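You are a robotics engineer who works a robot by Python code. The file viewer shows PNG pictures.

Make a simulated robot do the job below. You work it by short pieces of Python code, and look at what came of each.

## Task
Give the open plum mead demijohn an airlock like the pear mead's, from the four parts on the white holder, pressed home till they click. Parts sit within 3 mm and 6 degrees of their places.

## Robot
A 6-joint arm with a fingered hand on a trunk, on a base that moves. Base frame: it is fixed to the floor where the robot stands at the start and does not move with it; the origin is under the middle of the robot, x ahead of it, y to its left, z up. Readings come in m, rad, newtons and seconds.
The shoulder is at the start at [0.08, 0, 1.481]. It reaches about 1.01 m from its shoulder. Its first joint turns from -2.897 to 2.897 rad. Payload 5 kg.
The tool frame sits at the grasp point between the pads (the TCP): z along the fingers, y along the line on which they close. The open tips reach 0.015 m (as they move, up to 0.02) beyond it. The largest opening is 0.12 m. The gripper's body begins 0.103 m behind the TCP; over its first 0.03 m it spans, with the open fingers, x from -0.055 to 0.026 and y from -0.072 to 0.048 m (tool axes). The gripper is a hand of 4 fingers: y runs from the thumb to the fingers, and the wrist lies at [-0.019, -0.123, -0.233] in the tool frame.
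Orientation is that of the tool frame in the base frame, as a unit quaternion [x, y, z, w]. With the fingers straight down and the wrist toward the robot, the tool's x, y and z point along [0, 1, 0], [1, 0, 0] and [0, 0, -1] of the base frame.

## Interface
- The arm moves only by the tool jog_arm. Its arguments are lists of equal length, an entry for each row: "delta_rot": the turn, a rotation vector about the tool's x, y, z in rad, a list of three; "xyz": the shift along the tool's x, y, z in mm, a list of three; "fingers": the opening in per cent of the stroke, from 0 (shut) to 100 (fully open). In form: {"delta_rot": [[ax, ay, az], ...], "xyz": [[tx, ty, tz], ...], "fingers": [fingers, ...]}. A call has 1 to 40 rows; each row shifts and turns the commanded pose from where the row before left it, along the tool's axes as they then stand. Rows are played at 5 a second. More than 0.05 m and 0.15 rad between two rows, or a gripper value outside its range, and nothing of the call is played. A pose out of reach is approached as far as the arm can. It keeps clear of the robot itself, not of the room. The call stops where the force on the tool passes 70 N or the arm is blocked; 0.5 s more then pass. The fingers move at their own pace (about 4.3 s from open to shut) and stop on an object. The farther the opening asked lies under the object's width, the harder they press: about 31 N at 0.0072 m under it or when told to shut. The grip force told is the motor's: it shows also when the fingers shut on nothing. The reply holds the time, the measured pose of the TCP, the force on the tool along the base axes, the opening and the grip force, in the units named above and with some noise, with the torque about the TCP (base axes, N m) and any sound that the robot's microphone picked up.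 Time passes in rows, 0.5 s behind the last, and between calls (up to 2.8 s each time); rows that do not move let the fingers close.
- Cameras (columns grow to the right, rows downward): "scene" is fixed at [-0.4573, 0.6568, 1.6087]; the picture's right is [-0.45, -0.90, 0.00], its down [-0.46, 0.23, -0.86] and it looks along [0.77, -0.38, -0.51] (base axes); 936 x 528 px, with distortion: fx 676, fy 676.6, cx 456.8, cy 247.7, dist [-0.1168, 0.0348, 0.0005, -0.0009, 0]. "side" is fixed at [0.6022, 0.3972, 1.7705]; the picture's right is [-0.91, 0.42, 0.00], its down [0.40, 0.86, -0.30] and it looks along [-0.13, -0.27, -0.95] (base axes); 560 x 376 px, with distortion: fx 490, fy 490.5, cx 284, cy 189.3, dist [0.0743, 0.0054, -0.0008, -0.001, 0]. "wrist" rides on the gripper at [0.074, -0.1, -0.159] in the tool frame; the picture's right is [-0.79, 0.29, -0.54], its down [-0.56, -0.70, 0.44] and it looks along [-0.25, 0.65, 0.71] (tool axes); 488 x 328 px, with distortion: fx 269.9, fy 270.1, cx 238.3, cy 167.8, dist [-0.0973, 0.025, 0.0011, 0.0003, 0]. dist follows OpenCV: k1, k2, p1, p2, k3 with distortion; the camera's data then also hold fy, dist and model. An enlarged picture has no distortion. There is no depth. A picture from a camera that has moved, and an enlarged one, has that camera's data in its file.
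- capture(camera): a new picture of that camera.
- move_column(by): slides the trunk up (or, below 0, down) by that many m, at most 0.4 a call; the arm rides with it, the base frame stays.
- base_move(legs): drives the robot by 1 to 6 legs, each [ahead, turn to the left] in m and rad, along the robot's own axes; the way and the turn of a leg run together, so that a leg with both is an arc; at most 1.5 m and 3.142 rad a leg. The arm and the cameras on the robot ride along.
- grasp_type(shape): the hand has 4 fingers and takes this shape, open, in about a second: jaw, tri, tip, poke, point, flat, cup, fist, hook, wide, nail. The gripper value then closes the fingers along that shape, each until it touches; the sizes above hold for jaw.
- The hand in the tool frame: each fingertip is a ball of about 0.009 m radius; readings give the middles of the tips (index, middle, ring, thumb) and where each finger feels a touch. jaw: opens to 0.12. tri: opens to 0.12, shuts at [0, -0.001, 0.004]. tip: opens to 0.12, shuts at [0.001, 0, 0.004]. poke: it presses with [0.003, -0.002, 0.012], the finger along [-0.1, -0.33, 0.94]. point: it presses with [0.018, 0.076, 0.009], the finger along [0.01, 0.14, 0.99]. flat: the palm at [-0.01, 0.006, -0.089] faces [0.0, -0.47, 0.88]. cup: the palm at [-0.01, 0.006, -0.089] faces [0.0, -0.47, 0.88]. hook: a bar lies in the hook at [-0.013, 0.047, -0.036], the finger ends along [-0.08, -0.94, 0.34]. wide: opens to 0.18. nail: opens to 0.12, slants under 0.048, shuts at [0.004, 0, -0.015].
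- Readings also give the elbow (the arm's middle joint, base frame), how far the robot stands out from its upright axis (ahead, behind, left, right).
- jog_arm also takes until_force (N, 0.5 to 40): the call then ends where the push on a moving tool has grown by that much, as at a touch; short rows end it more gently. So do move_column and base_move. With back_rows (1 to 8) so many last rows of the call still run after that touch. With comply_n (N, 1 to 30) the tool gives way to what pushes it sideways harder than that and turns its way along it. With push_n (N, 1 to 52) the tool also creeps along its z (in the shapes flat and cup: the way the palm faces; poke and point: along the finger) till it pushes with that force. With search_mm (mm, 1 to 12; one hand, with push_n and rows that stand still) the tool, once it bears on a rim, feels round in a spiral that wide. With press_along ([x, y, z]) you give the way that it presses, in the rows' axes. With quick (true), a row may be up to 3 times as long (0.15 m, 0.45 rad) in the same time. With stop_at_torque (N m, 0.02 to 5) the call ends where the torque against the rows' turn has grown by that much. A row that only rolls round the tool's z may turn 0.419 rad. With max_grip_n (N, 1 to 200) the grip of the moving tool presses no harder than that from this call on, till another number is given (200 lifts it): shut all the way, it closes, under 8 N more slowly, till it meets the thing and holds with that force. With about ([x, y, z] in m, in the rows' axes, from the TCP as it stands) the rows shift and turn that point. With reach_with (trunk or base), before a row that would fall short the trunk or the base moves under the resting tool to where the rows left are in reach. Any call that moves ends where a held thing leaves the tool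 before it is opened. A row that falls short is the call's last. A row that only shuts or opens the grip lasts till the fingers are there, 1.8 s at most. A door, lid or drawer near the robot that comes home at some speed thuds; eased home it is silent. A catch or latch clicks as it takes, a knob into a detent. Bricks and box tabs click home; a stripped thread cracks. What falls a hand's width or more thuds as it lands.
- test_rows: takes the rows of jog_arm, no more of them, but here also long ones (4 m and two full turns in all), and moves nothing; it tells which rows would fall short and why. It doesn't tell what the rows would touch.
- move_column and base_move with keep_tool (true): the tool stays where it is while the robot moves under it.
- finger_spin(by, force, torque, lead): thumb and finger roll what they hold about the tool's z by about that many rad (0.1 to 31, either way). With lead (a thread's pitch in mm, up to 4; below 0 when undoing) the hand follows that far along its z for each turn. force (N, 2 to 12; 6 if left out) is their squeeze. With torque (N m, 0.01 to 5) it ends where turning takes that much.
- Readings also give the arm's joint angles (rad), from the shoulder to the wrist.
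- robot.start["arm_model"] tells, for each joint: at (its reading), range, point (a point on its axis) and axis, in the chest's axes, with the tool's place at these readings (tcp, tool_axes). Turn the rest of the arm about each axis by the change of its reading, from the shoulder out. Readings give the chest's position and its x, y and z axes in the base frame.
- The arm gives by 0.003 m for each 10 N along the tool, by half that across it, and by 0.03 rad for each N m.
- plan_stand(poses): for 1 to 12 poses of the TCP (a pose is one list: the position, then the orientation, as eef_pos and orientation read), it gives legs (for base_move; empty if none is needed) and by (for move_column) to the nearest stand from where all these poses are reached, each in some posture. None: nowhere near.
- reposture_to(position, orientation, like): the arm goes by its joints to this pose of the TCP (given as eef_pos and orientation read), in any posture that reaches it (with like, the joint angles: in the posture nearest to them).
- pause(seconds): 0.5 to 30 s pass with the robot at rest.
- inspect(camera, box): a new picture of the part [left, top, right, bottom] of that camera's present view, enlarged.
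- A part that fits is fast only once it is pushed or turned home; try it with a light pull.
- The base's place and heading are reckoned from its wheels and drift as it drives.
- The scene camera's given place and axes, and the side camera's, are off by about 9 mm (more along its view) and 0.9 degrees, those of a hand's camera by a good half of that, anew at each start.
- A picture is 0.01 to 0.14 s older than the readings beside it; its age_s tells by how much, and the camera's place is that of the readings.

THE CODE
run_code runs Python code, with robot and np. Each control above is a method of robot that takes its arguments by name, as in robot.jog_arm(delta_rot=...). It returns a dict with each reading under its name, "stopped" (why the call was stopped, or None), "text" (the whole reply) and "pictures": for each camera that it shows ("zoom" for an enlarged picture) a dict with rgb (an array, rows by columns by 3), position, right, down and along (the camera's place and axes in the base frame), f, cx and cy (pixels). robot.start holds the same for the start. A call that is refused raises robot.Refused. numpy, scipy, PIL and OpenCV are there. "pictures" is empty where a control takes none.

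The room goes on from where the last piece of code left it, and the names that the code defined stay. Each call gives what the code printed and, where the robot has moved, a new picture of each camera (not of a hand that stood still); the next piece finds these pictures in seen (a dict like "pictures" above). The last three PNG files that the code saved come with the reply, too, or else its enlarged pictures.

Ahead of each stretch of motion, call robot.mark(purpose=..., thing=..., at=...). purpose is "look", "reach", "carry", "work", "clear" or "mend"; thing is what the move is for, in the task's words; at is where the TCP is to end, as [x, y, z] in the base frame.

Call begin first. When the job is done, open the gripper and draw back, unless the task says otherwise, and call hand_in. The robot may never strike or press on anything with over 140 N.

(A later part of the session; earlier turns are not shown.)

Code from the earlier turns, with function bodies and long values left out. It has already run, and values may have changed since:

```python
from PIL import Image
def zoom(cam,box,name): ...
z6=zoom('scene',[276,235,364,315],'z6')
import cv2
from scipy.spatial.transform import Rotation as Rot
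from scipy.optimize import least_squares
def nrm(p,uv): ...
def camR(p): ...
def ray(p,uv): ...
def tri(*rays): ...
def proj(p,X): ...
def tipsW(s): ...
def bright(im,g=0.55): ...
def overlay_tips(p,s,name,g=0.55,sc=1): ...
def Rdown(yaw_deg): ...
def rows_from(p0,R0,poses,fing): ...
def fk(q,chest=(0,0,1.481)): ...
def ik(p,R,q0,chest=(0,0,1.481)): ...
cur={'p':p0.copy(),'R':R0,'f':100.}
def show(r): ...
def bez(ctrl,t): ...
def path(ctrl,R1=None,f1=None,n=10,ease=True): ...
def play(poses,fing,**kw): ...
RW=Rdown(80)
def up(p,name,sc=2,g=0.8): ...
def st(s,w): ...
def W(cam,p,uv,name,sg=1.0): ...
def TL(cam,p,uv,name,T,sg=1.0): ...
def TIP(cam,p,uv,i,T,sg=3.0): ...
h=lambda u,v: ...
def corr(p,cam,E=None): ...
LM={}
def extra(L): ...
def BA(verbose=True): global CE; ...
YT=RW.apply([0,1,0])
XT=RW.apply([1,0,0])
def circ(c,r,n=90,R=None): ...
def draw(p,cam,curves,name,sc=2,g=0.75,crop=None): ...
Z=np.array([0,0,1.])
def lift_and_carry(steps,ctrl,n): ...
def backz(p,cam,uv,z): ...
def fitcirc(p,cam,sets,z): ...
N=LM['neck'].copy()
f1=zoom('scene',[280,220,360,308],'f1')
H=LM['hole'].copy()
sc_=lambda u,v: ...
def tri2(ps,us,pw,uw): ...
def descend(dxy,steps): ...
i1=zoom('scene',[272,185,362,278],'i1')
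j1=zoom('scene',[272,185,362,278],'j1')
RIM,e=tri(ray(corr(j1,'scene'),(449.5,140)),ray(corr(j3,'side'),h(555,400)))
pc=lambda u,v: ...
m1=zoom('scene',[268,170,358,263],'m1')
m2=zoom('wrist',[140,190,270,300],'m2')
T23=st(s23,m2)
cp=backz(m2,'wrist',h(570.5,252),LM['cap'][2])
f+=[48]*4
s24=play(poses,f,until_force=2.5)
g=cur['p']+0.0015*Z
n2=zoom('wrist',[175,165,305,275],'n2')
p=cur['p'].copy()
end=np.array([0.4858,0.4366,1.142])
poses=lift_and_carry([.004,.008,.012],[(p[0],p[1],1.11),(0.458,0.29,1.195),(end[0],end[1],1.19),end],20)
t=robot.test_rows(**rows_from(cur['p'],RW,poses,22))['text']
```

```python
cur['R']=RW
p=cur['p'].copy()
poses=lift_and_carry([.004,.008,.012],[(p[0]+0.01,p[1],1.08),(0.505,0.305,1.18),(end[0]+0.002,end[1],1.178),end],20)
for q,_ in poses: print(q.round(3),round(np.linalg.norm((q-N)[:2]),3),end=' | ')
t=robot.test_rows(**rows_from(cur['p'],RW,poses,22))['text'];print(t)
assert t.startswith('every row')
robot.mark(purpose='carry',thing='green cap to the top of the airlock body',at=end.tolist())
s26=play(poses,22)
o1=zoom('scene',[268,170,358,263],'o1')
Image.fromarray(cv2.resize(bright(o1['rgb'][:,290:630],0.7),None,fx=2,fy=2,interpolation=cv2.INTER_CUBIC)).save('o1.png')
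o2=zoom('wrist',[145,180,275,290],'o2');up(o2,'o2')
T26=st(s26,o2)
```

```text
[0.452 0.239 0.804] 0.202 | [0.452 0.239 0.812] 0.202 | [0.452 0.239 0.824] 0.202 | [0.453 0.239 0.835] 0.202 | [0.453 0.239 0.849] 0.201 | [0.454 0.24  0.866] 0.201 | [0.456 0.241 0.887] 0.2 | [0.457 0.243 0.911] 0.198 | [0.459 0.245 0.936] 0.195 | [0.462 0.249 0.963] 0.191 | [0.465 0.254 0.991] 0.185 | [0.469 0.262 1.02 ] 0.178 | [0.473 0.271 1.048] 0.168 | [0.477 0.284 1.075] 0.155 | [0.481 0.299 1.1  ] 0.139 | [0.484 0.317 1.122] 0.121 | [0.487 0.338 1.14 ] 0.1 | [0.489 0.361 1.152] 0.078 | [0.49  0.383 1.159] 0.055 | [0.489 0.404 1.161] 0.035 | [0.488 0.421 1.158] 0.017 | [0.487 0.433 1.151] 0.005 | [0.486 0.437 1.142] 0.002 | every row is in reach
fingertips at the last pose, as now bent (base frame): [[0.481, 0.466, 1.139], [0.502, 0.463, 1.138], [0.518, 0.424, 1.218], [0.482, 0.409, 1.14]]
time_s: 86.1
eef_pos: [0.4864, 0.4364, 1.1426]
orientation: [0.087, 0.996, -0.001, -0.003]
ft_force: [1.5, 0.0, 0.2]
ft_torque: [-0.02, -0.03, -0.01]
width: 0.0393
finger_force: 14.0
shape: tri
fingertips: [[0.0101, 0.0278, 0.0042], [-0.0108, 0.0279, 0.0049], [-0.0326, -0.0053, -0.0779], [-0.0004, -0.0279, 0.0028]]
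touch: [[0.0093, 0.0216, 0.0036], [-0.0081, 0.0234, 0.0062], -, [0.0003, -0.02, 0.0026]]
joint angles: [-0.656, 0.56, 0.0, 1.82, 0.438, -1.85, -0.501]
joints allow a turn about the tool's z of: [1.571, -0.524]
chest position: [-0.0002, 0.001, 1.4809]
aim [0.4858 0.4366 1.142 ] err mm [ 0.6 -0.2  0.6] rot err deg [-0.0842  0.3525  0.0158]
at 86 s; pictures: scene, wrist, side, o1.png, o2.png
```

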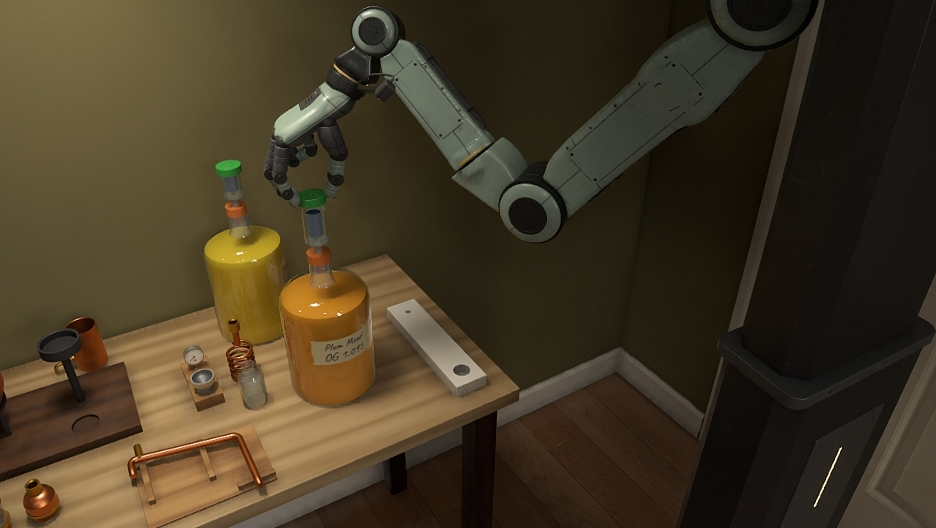

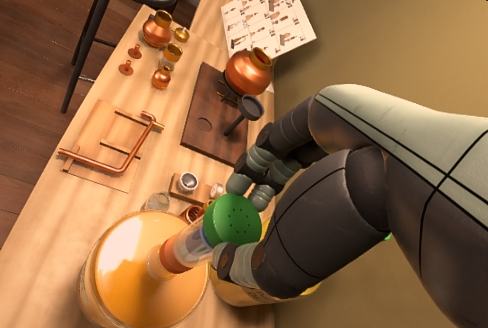

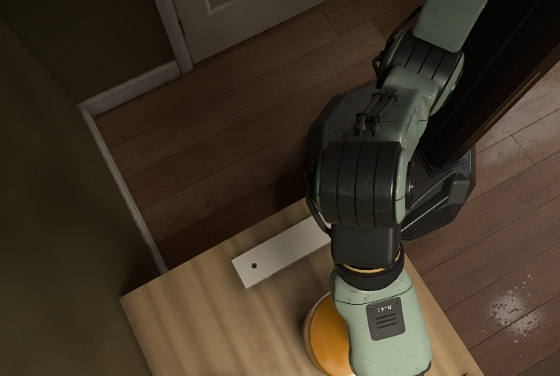

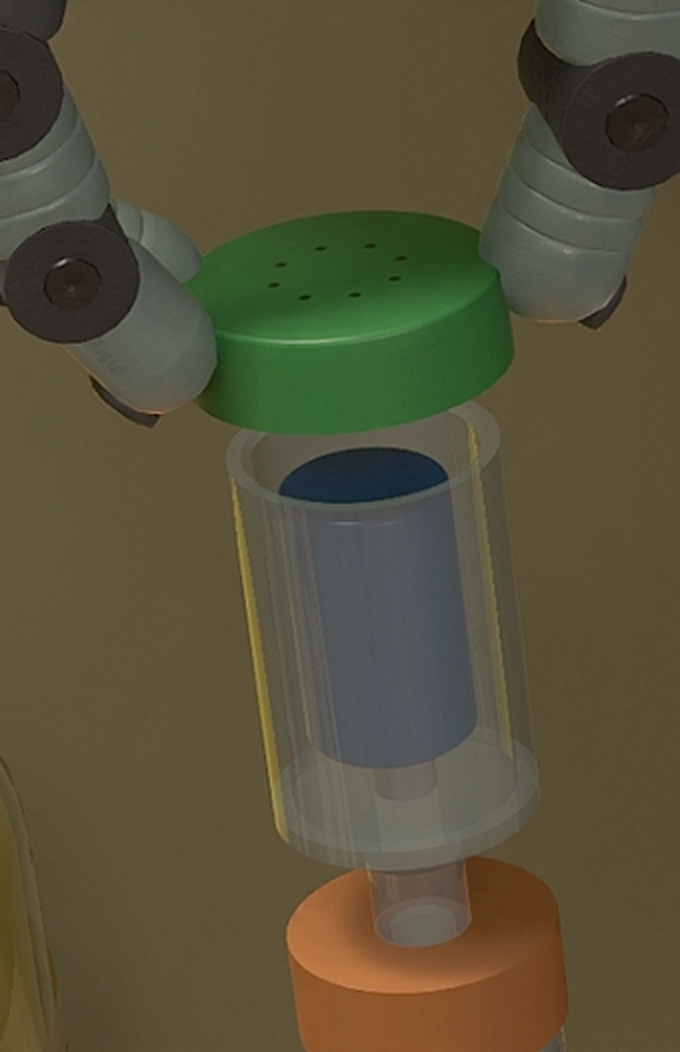

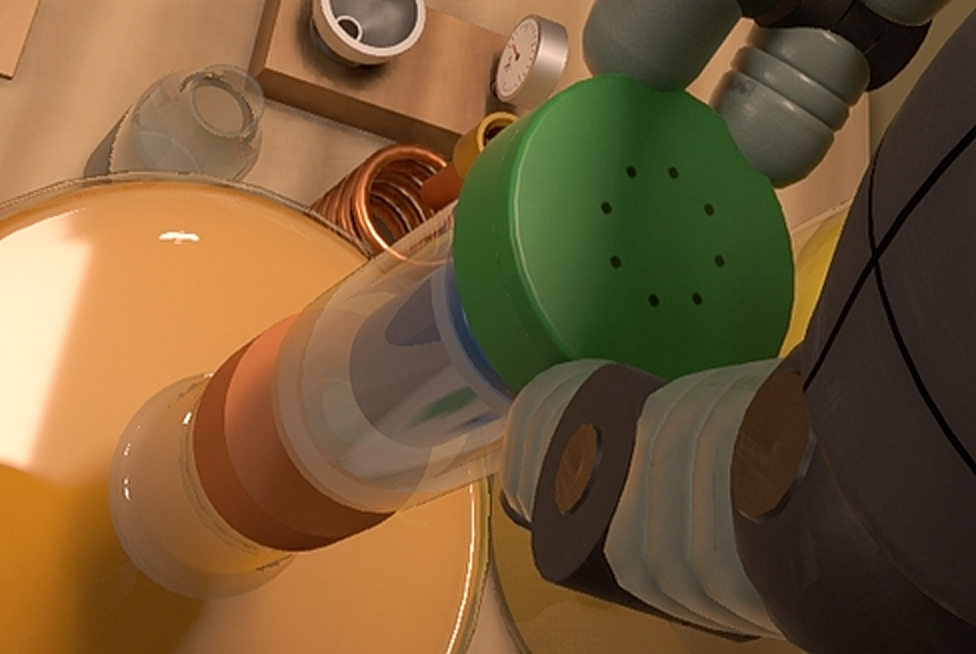

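```python
def cent(p,uv,r=3):
    G=p['rgb'][:,:,1].astype(float);u,v=int(round(uv[0])),int(round(uv[1]))
    A=G[v-r:v+r+1,u-r-1:u+r+2];m=np.median(A);w=np.clip(m*0.9-A,0,None)
    yy,xx=np.mgrid[v-r:v+r+1,u-r-1:u+r+2];return np.array([(w*xx).sum(),(w*yy).sum()])/w.sum()
def cappose(views,c0):
    def pts(x):
        a=x[5]+np.arange(8)*np.pi/4
        return x[:3]+Rot.from_rotvec([x[3],x[4],0]).apply(np.c_[x[6]*np.cos(a),x[6]*np.sin(a),0*a])
    def f(x):
        r=[]
        for p,cam,U in views:
            P=proj(corr(p,cam),pts(x));Pc=P-P.mean(0);Uc=U-U.mean(0)
            for u in Uc: r+=list(Pc[np.argmin(np.linalg.norm(Pc-u,axis=1))]-u)
            r+=list(0.3*(P.mean(0)-U.mean(0)))
        return r
    s=min((least_squares(f,np.r_[c0,0,0,a,.009],x_scale=[.001]*3+[.05]*3+[.001]) for a in (0,.2,.4,.6)),key=lambda s:s.cost)
    return s.x[:3],s.x[3:5],s.x[6],s.cost
Us=np.array([cent(o1,sc_(*u)) for u in [(320,248),(370,245),(400,258),(394,279),(355,295),(304,297),(274,285),(281,264)]])
Uw=np.array([cent(o2,h(*u),5) for u in [(631,172),(673,173),(709,210),(719,261),(697,299),(654,300),(615,262),(606,208)]])
c,t,rr,cost=cappose([(o1,'scene',Us),(o2,'wrist',Uw)],cur['p']);print(c,np.degrees(t),rr,cost)
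Rc=Rot.from_rotvec([t[0],t[1],0]);cb=c+Rc.apply([0,0,-.014]);print('bottom',cb,'offset',(RIM-cb)*1000)
cv2_=[circ(c,.022,40,Rc),circ(cb,.0222,40,Rc),circ(RIM,.0187,40),circ(H,.0194,40)]
draw(o1,'scene',cv2_,'d1',sc=3,crop=[350,80,600,300]);draw(o2,'wrist',cv2_,'d2',sc=3,crop=[70,20,420,300])
```

```text
[0.4874 0.4383 1.1412] [-0.6192  2.7254] 0.009008369185336557 0.28101951138408165
bottom [0.4867 0.4381 1.1272] offset [ -0.3558   0.0663 -13.2747]
at 86 s; pictures: d1.png, d2.png
```

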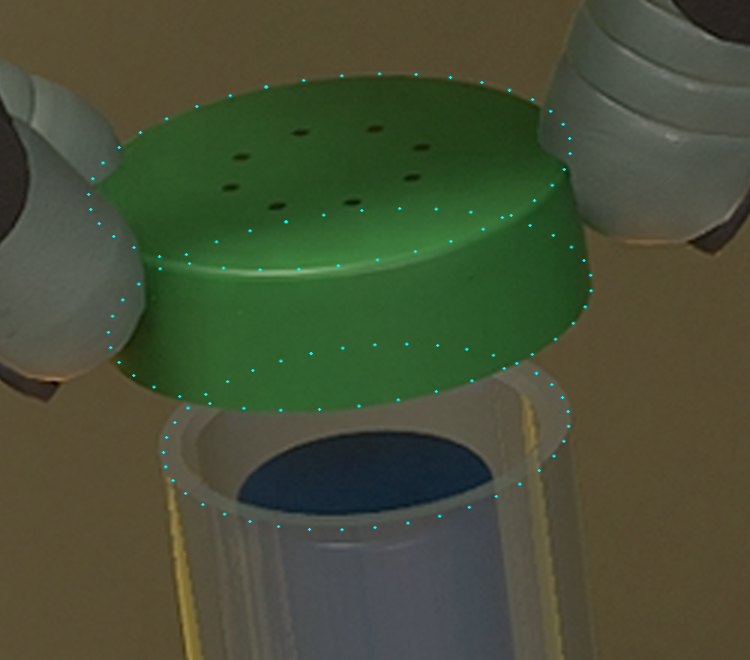

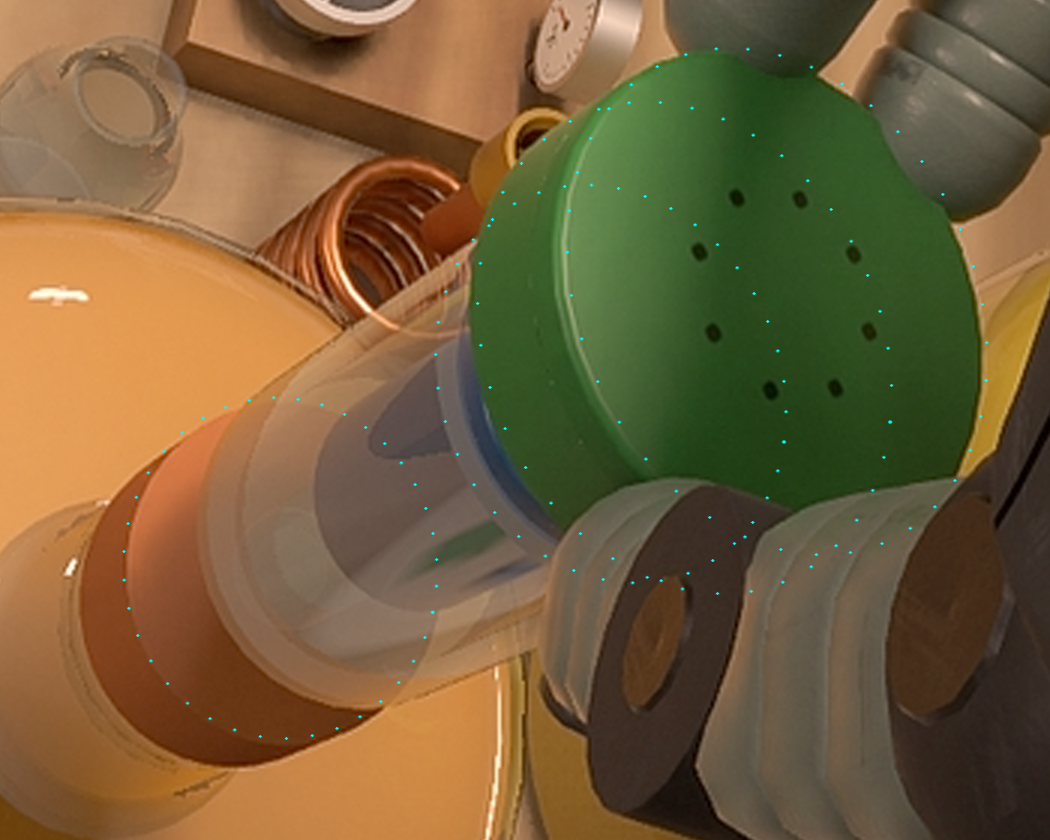

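```python
cur['R']=RW
p=cur['p'].copy();R2=Rc.inv()*RW;off=c-p
poses=[];dz=np.cumsum([.002,.003,.003,.002,.002,.002,.002,.002,.002,.001])
for i,d in enumerate(dz):
    a=min(1,(i+1)/3);Ra=Rot.from_rotvec(-a*Rc.as_rotvec())
    top=np.r_[c[:2]+a*(RIM[:2]+[0.0002,0]-c[:2]),c[2]-d]
    poses.append((top-Ra.apply(off),Ra*RW))
robot.mark(purpose='carry',thing='green cap onto the airlock body',at=poses[-1][0].tolist())
s27=play(poses,22,until_force=4)
o1=zoom('scene',[268,170,358,263],'o1')
CT=H+0.0823*Z
cv3_=[circ(CT,.022,40),circ(CT-.014*Z,.0222,40),circ(H,.0194,40),circ(H+.0332*Z,.0118,30)]
draw(o1,'scene',cv3_,'o1',sc=2,crop=[290,60,630,526])
o2=zoom('wrist',[145,180,275,290],'o2');draw(o2,'wrist',cv3_,'o2')
```

```text
time_s: 88.5
eef_pos: [0.4863, 0.4362, 1.1213]
orientation: [0.088, 0.996, 0.007, 0.022]
ft_force: [0.8, -1.0, 0.4]
ft_torque: [-0.03, -0.01, 0.05]
width: 0.0395
finger_force: 14.0
shape: tri
fingertips: [[0.0101, 0.0278, 0.0042], [-0.0119, 0.0279, 0.0038], [-0.0326, -0.0053, -0.0779], [-0.0004, -0.0279, 0.0028]]
touch: [[0.0088, 0.023, 0.0041], [-0.0087, 0.0221, 0.0044], -, [-0.0001, -0.0209, 0.0027]]
joint angles: [-0.668, 0.504, 0.0, 1.84, 0.405, -1.778, -0.541]
joints allow a turn about the tool's z of: [1.745, -0.698]
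chest position: [-0.0002, 0.0008, 1.4809]
aim [0.4855 0.4363 1.1215] err mm [ 0.7868 -0.1002 -0.2303] rot err deg [-0.0375  0.1447 -0.0984]
at 89 s; pictures: scene, wrist, side, o1.png, o2.png
```

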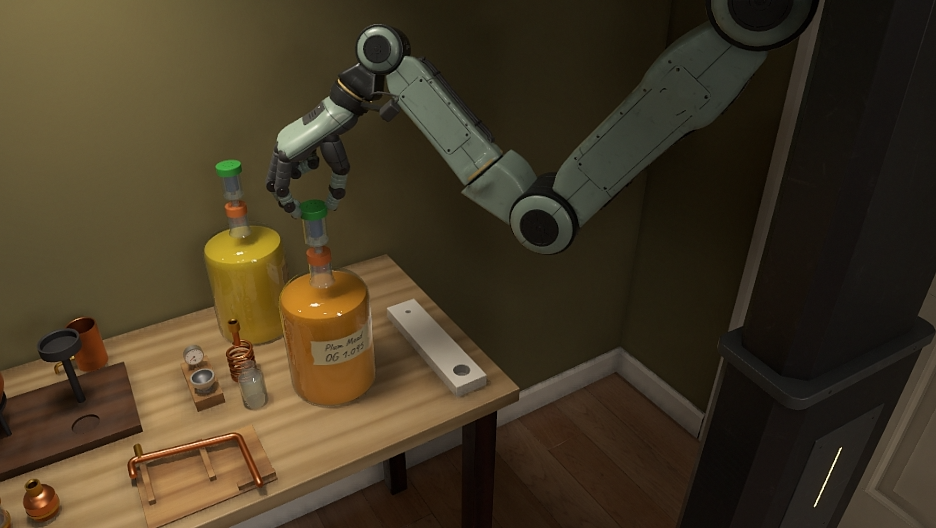

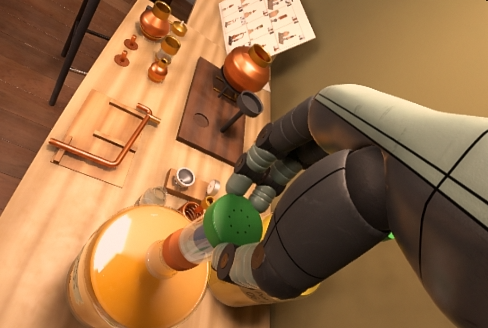

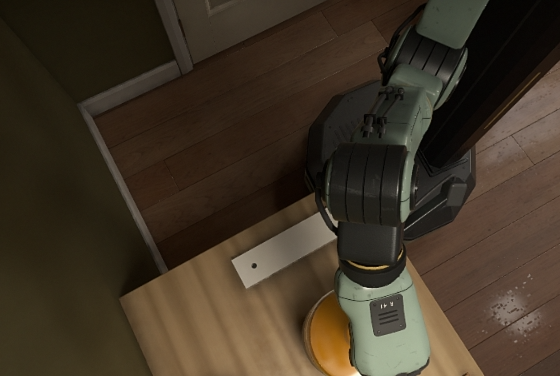

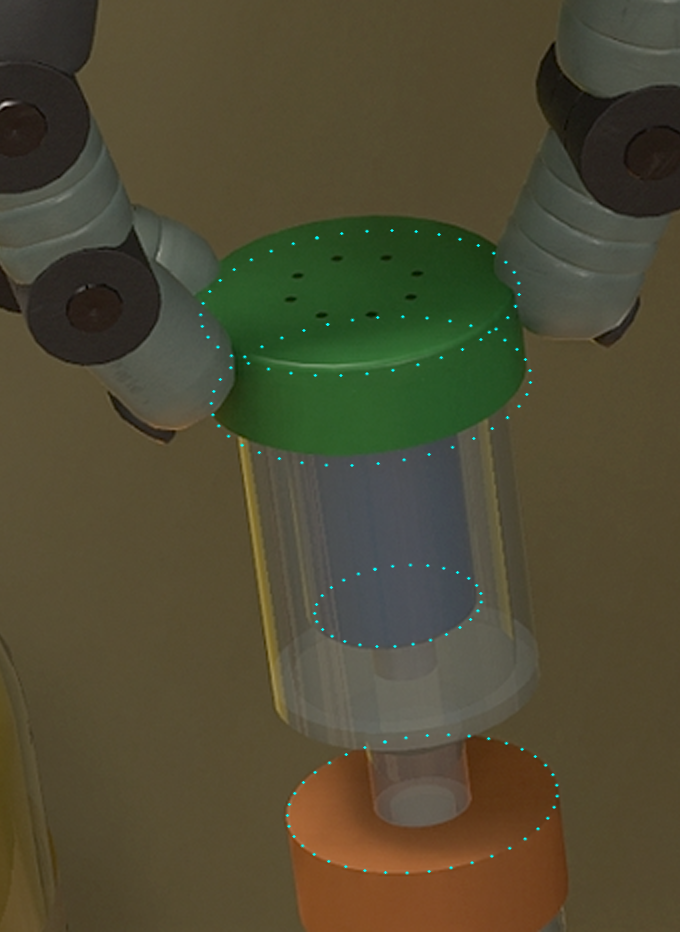

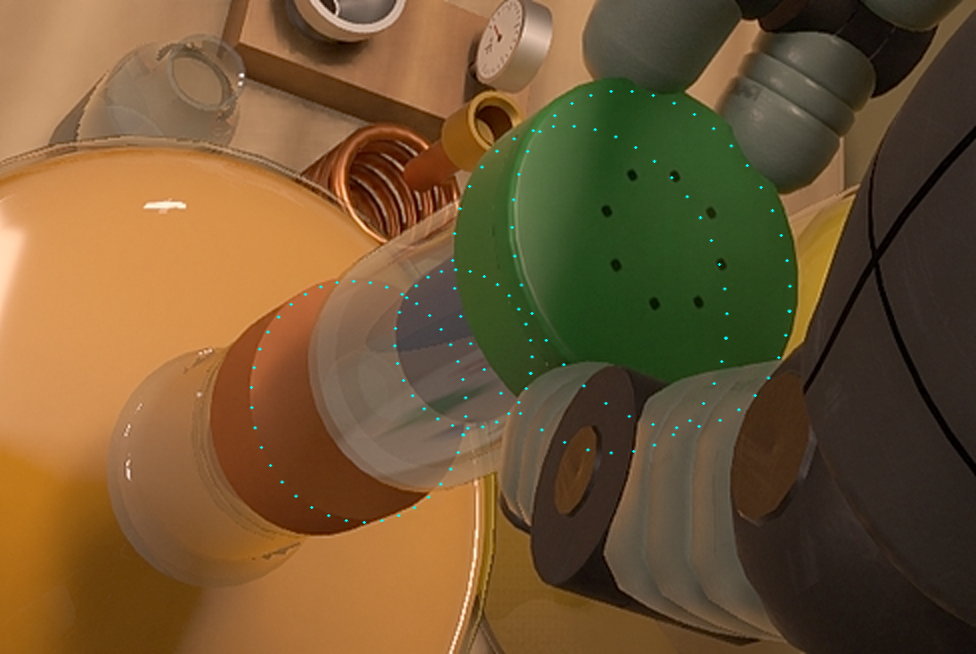

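```python
cur['R']=R2
p=cur['p'].copy()
robot.mark(purpose='work',thing='press the green cap home on the airlock body',at=(p-0.003*Z).tolist())
s28=play([(p,R2)]*6,22,push_n=14,press_along=R2.inv().apply([0,0,-1]).tolist(),max_grip_n=18)
o1=zoom('scene',[268,170,358,263],'o1')
draw(o1,'scene',cv3_,'o1',sc=2,crop=[290,60,630,526])
```

```text
time_s: 90.0
eef_pos: [0.4847, 0.4361, 1.1181]
orientation: [0.088, 0.996, 0.01, 0.024]
ft_force: [0.8, -0.1, 12.3]
mean force: [0.93, -0.99, 10.32]
ft_torque: [0.05, -0.03, -0.01]
width: 0.039
finger_force: 17.6
shape: tri
fingertips: [[0.011, 0.0273, 0.0034], [-0.0112, 0.0269, 0.0033], [-0.0326, -0.0053, -0.0779], [-0.0004, -0.0279, 0.0028]]
touch: [[0.0089, 0.0214, 0.0042], [-0.0089, 0.0216, 0.0054], -, [-0.0009, -0.0214, 0.0027]]
joint angles: [-0.667, 0.494, 0.0, 1.838, 0.405, -1.761, -0.548]
joints allow a turn about the tool's z of: [1.745, -0.698]
chest position: [0.0003, -0.0001, 1.4802]
heard: snap
aim [0.4863 0.4362 1.1213] err mm [-1.6 -0.1 -3.2] rot err deg [ 0.2848 -0.1134 -0.0922]
at 90 s; pictures: scene, wrist, side, o1.png
```

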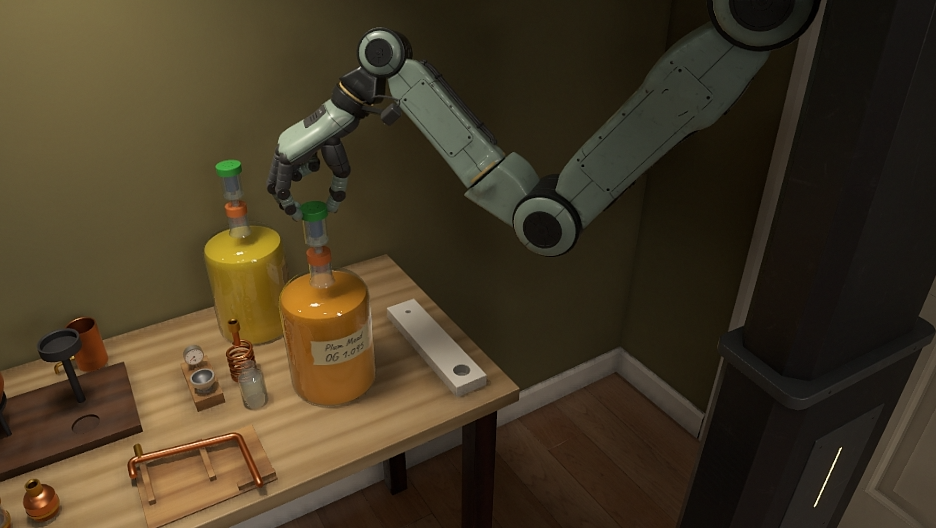

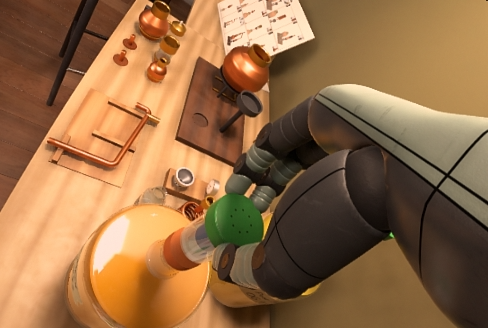

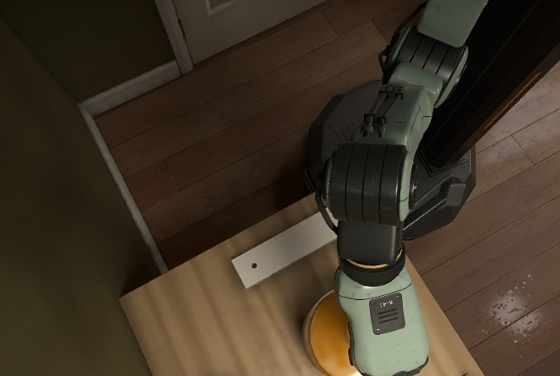

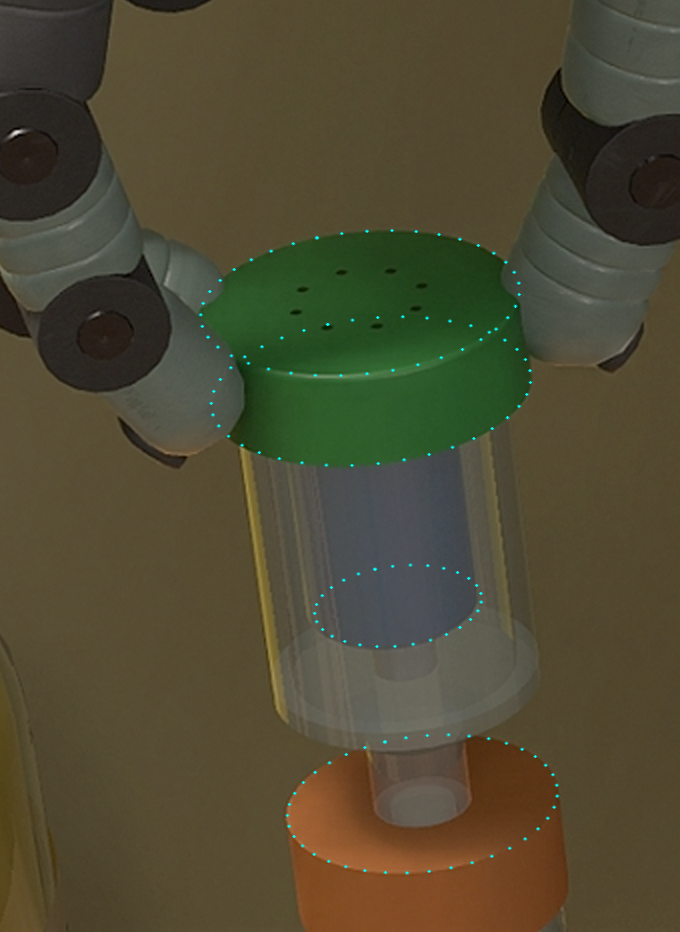

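```python
cur['R']=R2
p=cur['p'].copy()
robot.mark(purpose='work',thing='light pull on the green cap to check that it holds',at=(p+0.001*Z).tolist())
s29=play([(p+Z*d,R2) for d in (.002,.004,.006,.007,.0078,.0078,.0078,.0078)],22)
o1=zoom('scene',[268,170,358,263],'o1')
draw(o1,'scene',cv3_,'o1',sc=2,crop=[290,60,630,526])
```

```text
time_s: 91.7
eef_pos: [0.4862, 0.4368, 1.1185]
orientation: [0.088, 0.996, 0.007, 0.022]
ft_force: [0.1, -0.4, 0.7]
mean force: [0.29, -0.09, 0.79]
ft_torque: [0.0, -0.02, -0.01]
width: 0.0376
finger_force: 17.6
shape: tri
fingertips: [[0.011, 0.0273, 0.0034], [-0.0112, 0.0269, 0.0033], [-0.0326, -0.0053, -0.0779], [-0.0004, -0.0279, 0.0028]]
touch: [[0.0095, 0.0204, 0.0043], [-0.0092, 0.0213, 0.0046], -, [0.0005, -0.0206, 0.0034]]
joint angles: [-0.668, 0.501, 0.0, 1.838, 0.405, -1.772, -0.545]
joints allow a turn about the tool's z of: [1.745, -0.698]
chest position: [-0.0003, -0.0003, 1.481]
heard: pop
aim [0.4847 0.4361 1.1259] err mm [ 1.5  0.7 -7.4] rot err deg [-0.0375  0.1447 -0.0984]
at 92 s; pictures: scene, wrist, side, o1.png
```

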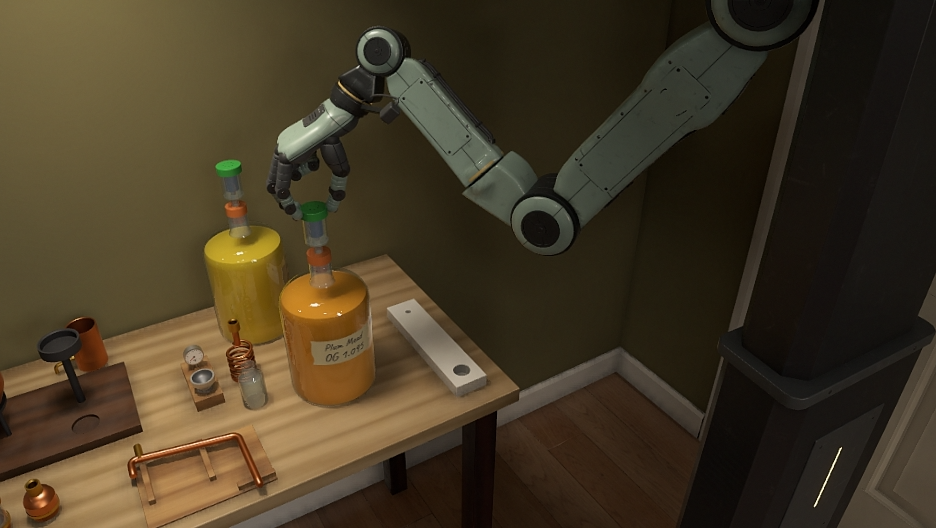

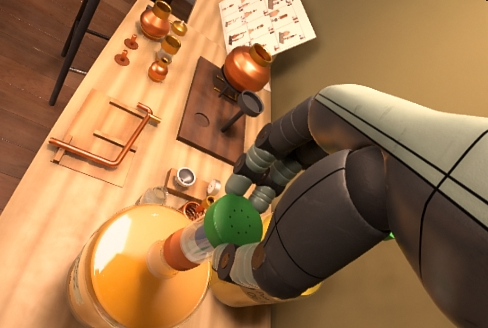

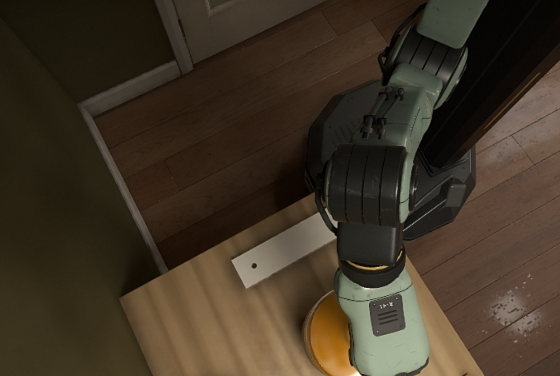

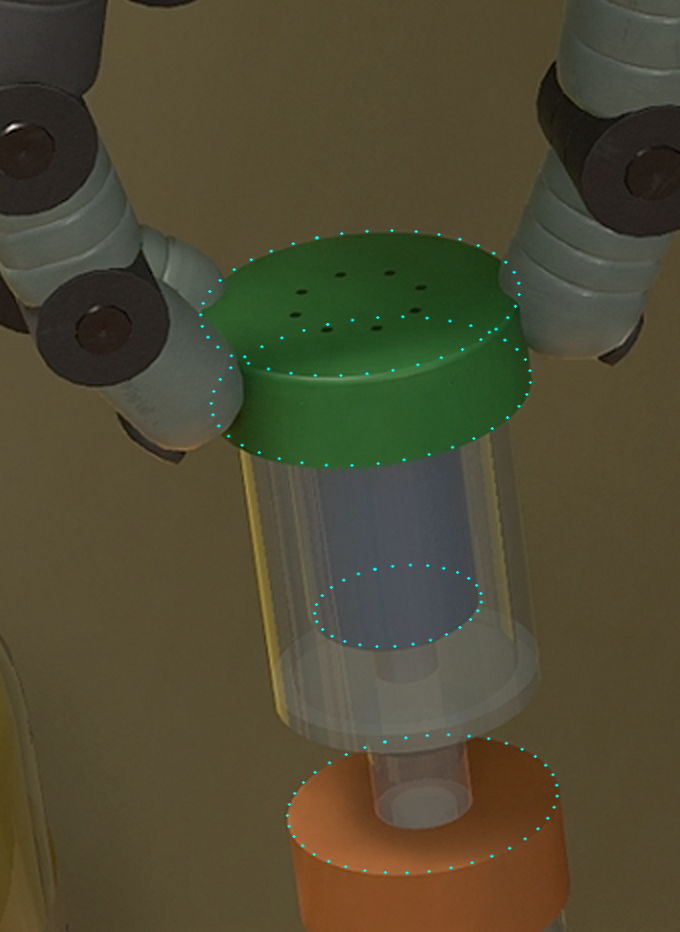

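```python
def avgzoom(box,n=4):
    ps=[robot.inspect(camera='scene',box=box)['pictures']['zoom'] for _ in range(n)]
    q=dict(ps[0]);q['rgb']=np.mean([a['rgb'] for a in ps],0).astype(np.uint8);return q
def shift(A,B,box):
    l,t,r_,b=box
    f=lambda I:cv2.GaussianBlur((I[t:b,l:r_,0].astype(np.float32)-I[t:b,l:r_,1])/(I[t:b,l:r_].astype(np.float32).sum(2)+10),(0,0),1.0)
    M=np.eye(2,3,dtype=np.float32);_,M=cv2.findTransformECC(f(A),f(B),M,cv2.MOTION_TRANSLATION);return M[:,2]
q1=avgzoom([272,185,362,278])
print('bung shift px',shift(j1['rgb'],q1['rgb'],(400,370,565,470)))
Image.fromarray(np.hstack([cv2.resize(bright(a['rgb'][270:526,385:580],0.7),None,fx=3,fy=3,interpolation=cv2.INTER_CUBIC) for a in (j1,q1)])).save('cmp.png')
```

```text
bung shift px [0.5522 0.8811]
at 92 s; pictures: cmp.png
```

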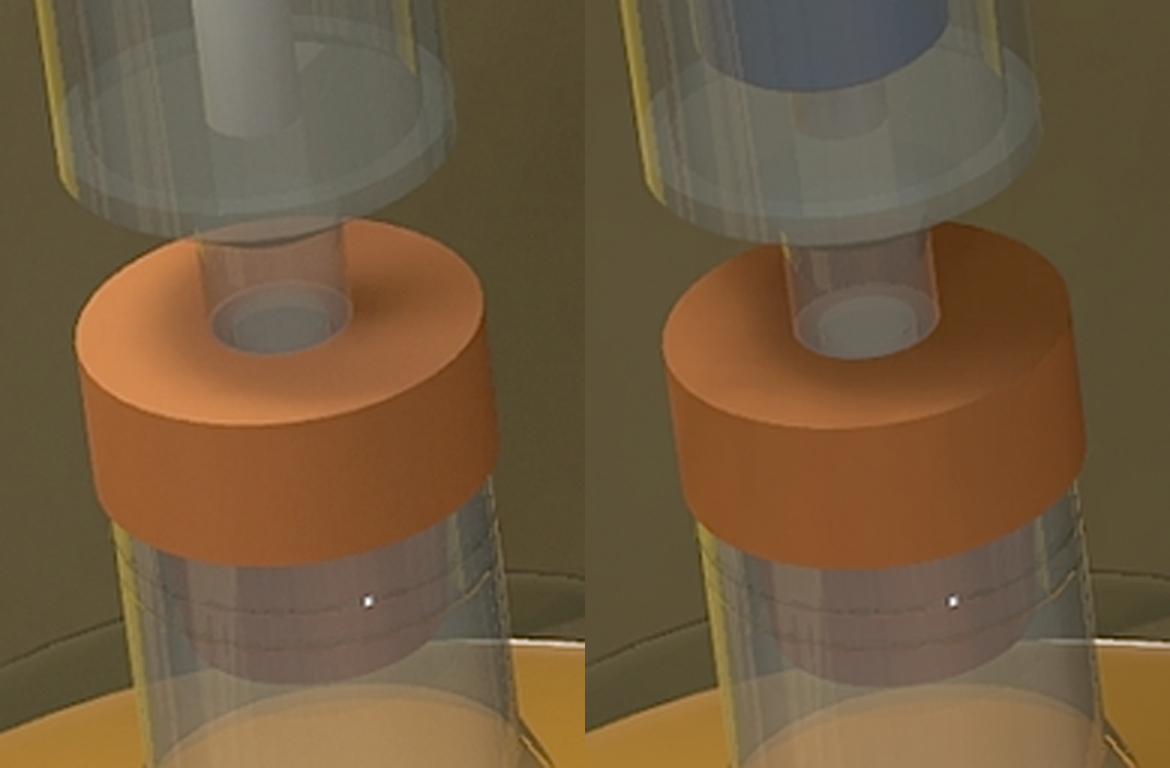

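```python
cur['R']=R2
p=cur['p'].copy()
robot.mark(purpose='mend',thing='press the airlock with its bung home in the neck again',at=(p-0.001*Z).tolist())
s30=play([(p,R2)]*7,22,push_n=16,press_along=R2.inv().apply([0,0,-1]).tolist())
q1=avgzoom([272,185,362,278])
print('bung shift px',shift(j1['rgb'],q1['rgb'],(400,370,565,470)))
draw(q1,'scene',cv3_,'o1',sc=2,crop=[290,20,630,526])
```

```text
time_s: 93.3
eef_pos: [0.4854, 0.4375, 1.1143]
orientation: [0.089, 0.996, 0.012, 0.024]
ft_force: [1.8, -1.4, 14.5]
mean force: [1.36, -0.18, 11.77]
ft_torque: [0.03, -0.05, -0.03]
width: 0.0378
finger_force: 18.0
shape: tri
fingertips: [[0.011, 0.0273, 0.0034], [-0.0112, 0.0269, 0.0033], [-0.0326, -0.0053, -0.0779], [-0.0004, -0.0279, 0.0028]]
touch: [[0.0096, 0.0214, 0.0034], [-0.0094, 0.0223, 0.0037], -, [0.0004, -0.0213, 0.0018]]
joint angles: [-0.668, 0.49, 0.0, 1.836, 0.403, -1.752, -0.55]
joints allow a turn about the tool's z of: [1.745, -0.698]
chest position: [-0.0013, -0.0013, 1.4816]
heard: snap
aim [0.4862 0.4368 1.1185] err mm [-0.8  0.7 -4.2] rot err deg [ 0.5156 -0.1325 -0.2009]
bung shift px [0.6116 0.9968]
at 93 s; pictures: scene, wrist, side, o1.png
```

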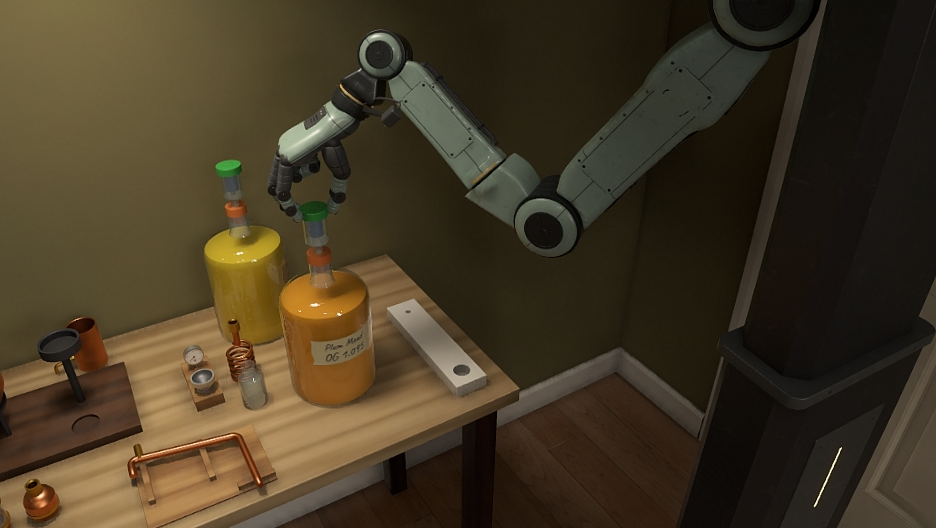

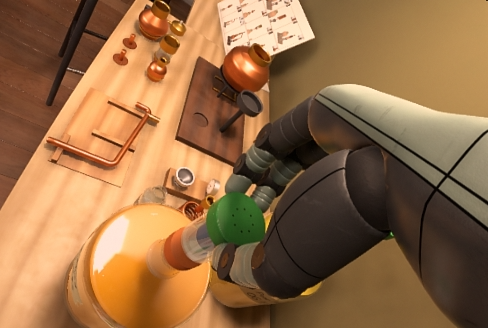

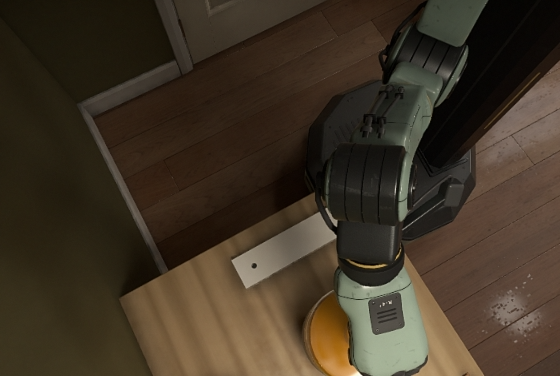

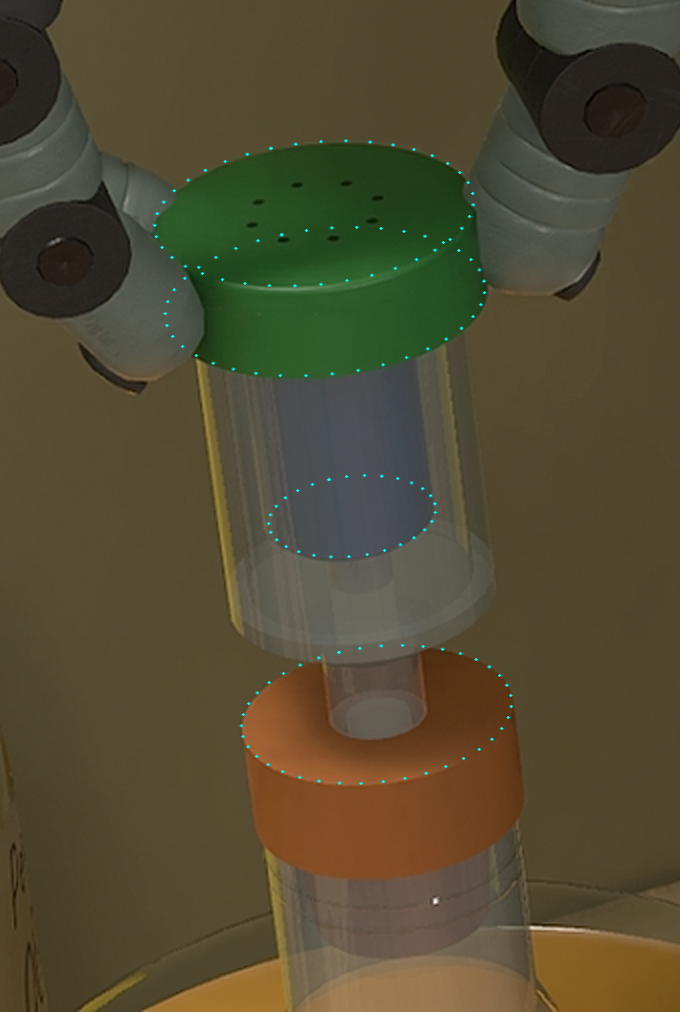

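```python
cur['R']=R2
p=cur['p'].copy()
robot.mark(purpose='clear',thing='green cap',at=(p+0.002*Z).tolist())
s31=play([(p+Z*d,R2) for d in (0,.001,.004,.007,.009,.011)],[38,43,48,52,56,58])
q2=avgzoom([272,185,362,278])
print('bung shift px',shift(j1['rgb'],q2['rgb'],(400,370,565,470)))
draw(q2,'scene',cv3_,'o1',sc=2,crop=[290,20,630,526])
```

```text
time_s: 95.7
eef_pos: [0.4856, 0.4377, 1.1181]
orientation: [0.088, 0.996, 0.007, 0.023]
ft_force: [-0.3, -0.2, -0.2]
ft_torque: [-0.02, 0.0, -0.02]
width: 0.0676
finger_force: 0.1
shape: tri
fingertips: [[0.012, 0.0441, 0.0051], [-0.0115, 0.044, 0.0042], [-0.0331, -0.0091, -0.0653], [0.0008, -0.0447, 0.0036]]
joint angles: [-0.67, 0.499, 0.0, 1.838, 0.4, -1.768, -0.545]
joints allow a turn about the tool's z of: [1.745, -0.698]
chest position: [-0.0004, -0.0002, 1.4815]
aim [0.4854 0.4375 1.1253] err mm [ 0.2  0.2 -7.2] rot err deg [-0.0475  0.0306 -0.0993]
bung shift px [0.6923 0.9467]
at 96 s; pictures: scene, wrist, side, o1.png
```

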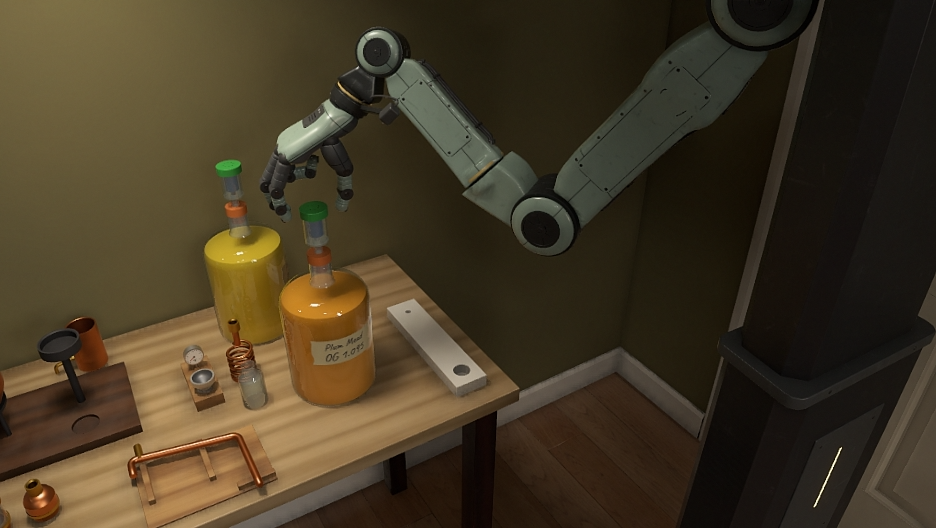

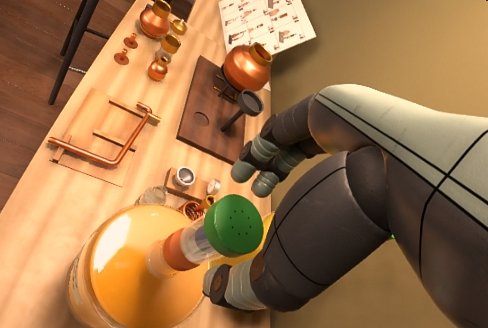

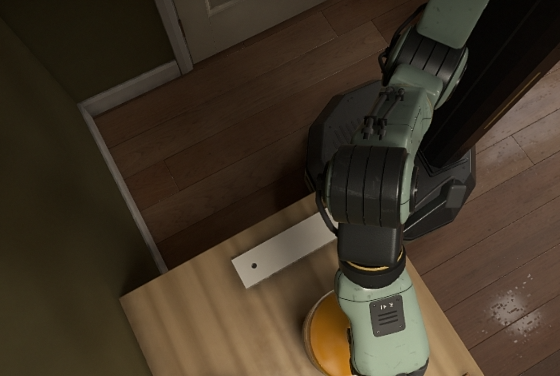

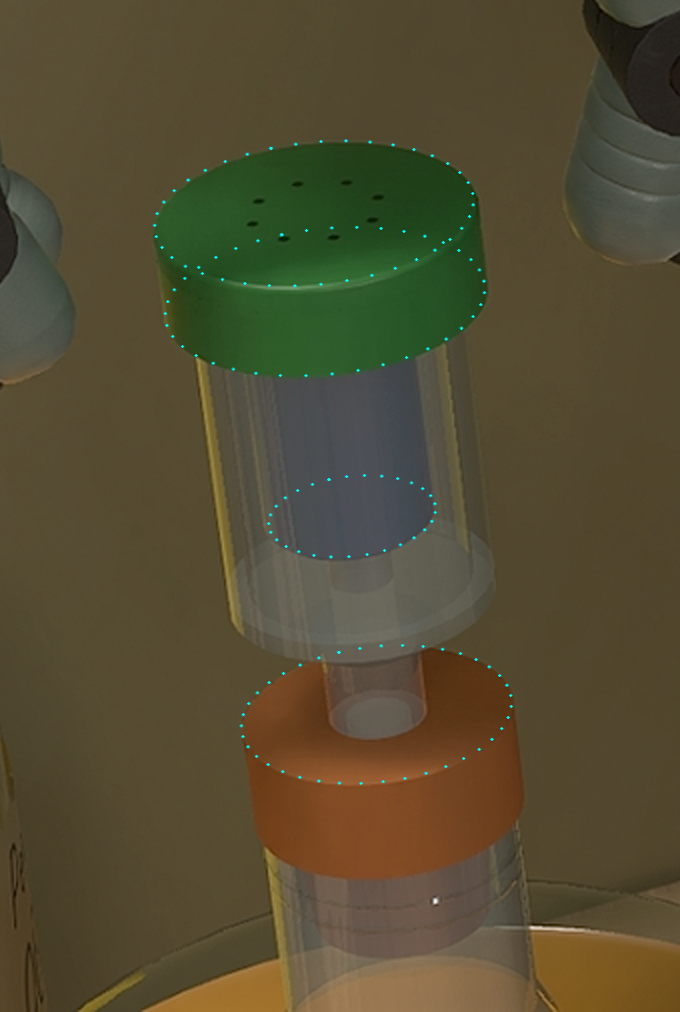

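```python
def warp_to(p,ref):
    s=ref['f']/p['f'];M=np.array([[s,0,ref['cx']-s*p['cx']],[0,s,ref['cy']-s*p['cy']]])
    return cv2.warpAffine(p['rgb'],M,ref['rgb'].shape[1::-1],flags=cv2.INTER_CUBIC)
def shiftg(A,B,box):
    l,t,r_,b=box
    def f(I):
        G=np.log(I[t:b,l:r_].astype(np.float32).sum(2)+20);return cv2.GaussianBlur(G,(0,0),1.0)-cv2.GaussianBlur(G,(0,0),5)
    M=np.eye(2,3,dtype=np.float32);_,M=cv2.findTransformECC(f(A),f(B),M,cv2.MOTION_TRANSLATION);return M[:,2]
for n_,p in [('first snap',f1),('2nd snap pull',i1),('after bell',m1),('pressed',q1),('now',q2)]:
    A=warp_to(p,j1)
    out=[shift(j1['rgb'],A,(400,400,565,468))]
    for bx in [(415,462,570,485),(0,80,110,300)]:
        try: out.append(shiftg(j1['rgb'],A,bx))
        except Exception as e: out.append(None)
    print(n_,'bung',out[0],'neck',out[1],'pear',out[2])
z6b=avgzoom([276,235,364,315])
print('demijohn vs start',shiftg(z6['rgb'],z6b['rgb'],(380,260,600,370)),shiftg(z6['rgb'],z6b['rgb'],(620,220,820,500)),shiftg(z6['rgb'],z6b['rgb'],(185,240,380,500)))
Image.fromarray(np.hstack([cv2.resize(bright(a[330:526,385:580],0.7),None,fx=3,fy=3,interpolation=cv2.INTER_CUBIC) for a in (warp_to(f1,j1),q2['rgb'])])).save('cmp.png')
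```

```text
first snap bung [-0.4256 -0.32  ] neck [-0.3807 -0.4489] pear None
2nd snap pull bung [-0.0552 -0.0448] neck [ 0.0265 -0.0094] pear [-0.0345  0.0291]
after bell bung [  0.241  -10.4451] neck None pear [0.0126 0.0794]
pressed bung [0.6442 0.9468] neck [0.0107 0.0051] pear [-0.0463 -0.0038]
now bung [0.6077 0.9045] neck [0.0261 0.0027] pear [-0.0465 -0.0032]
demijohn vs start [-0.0123 -0.271 ] [ 0.1946 -0.3003] [ 0.0026 -0.03  ]
at 96 s; pictures: cmp.png
```

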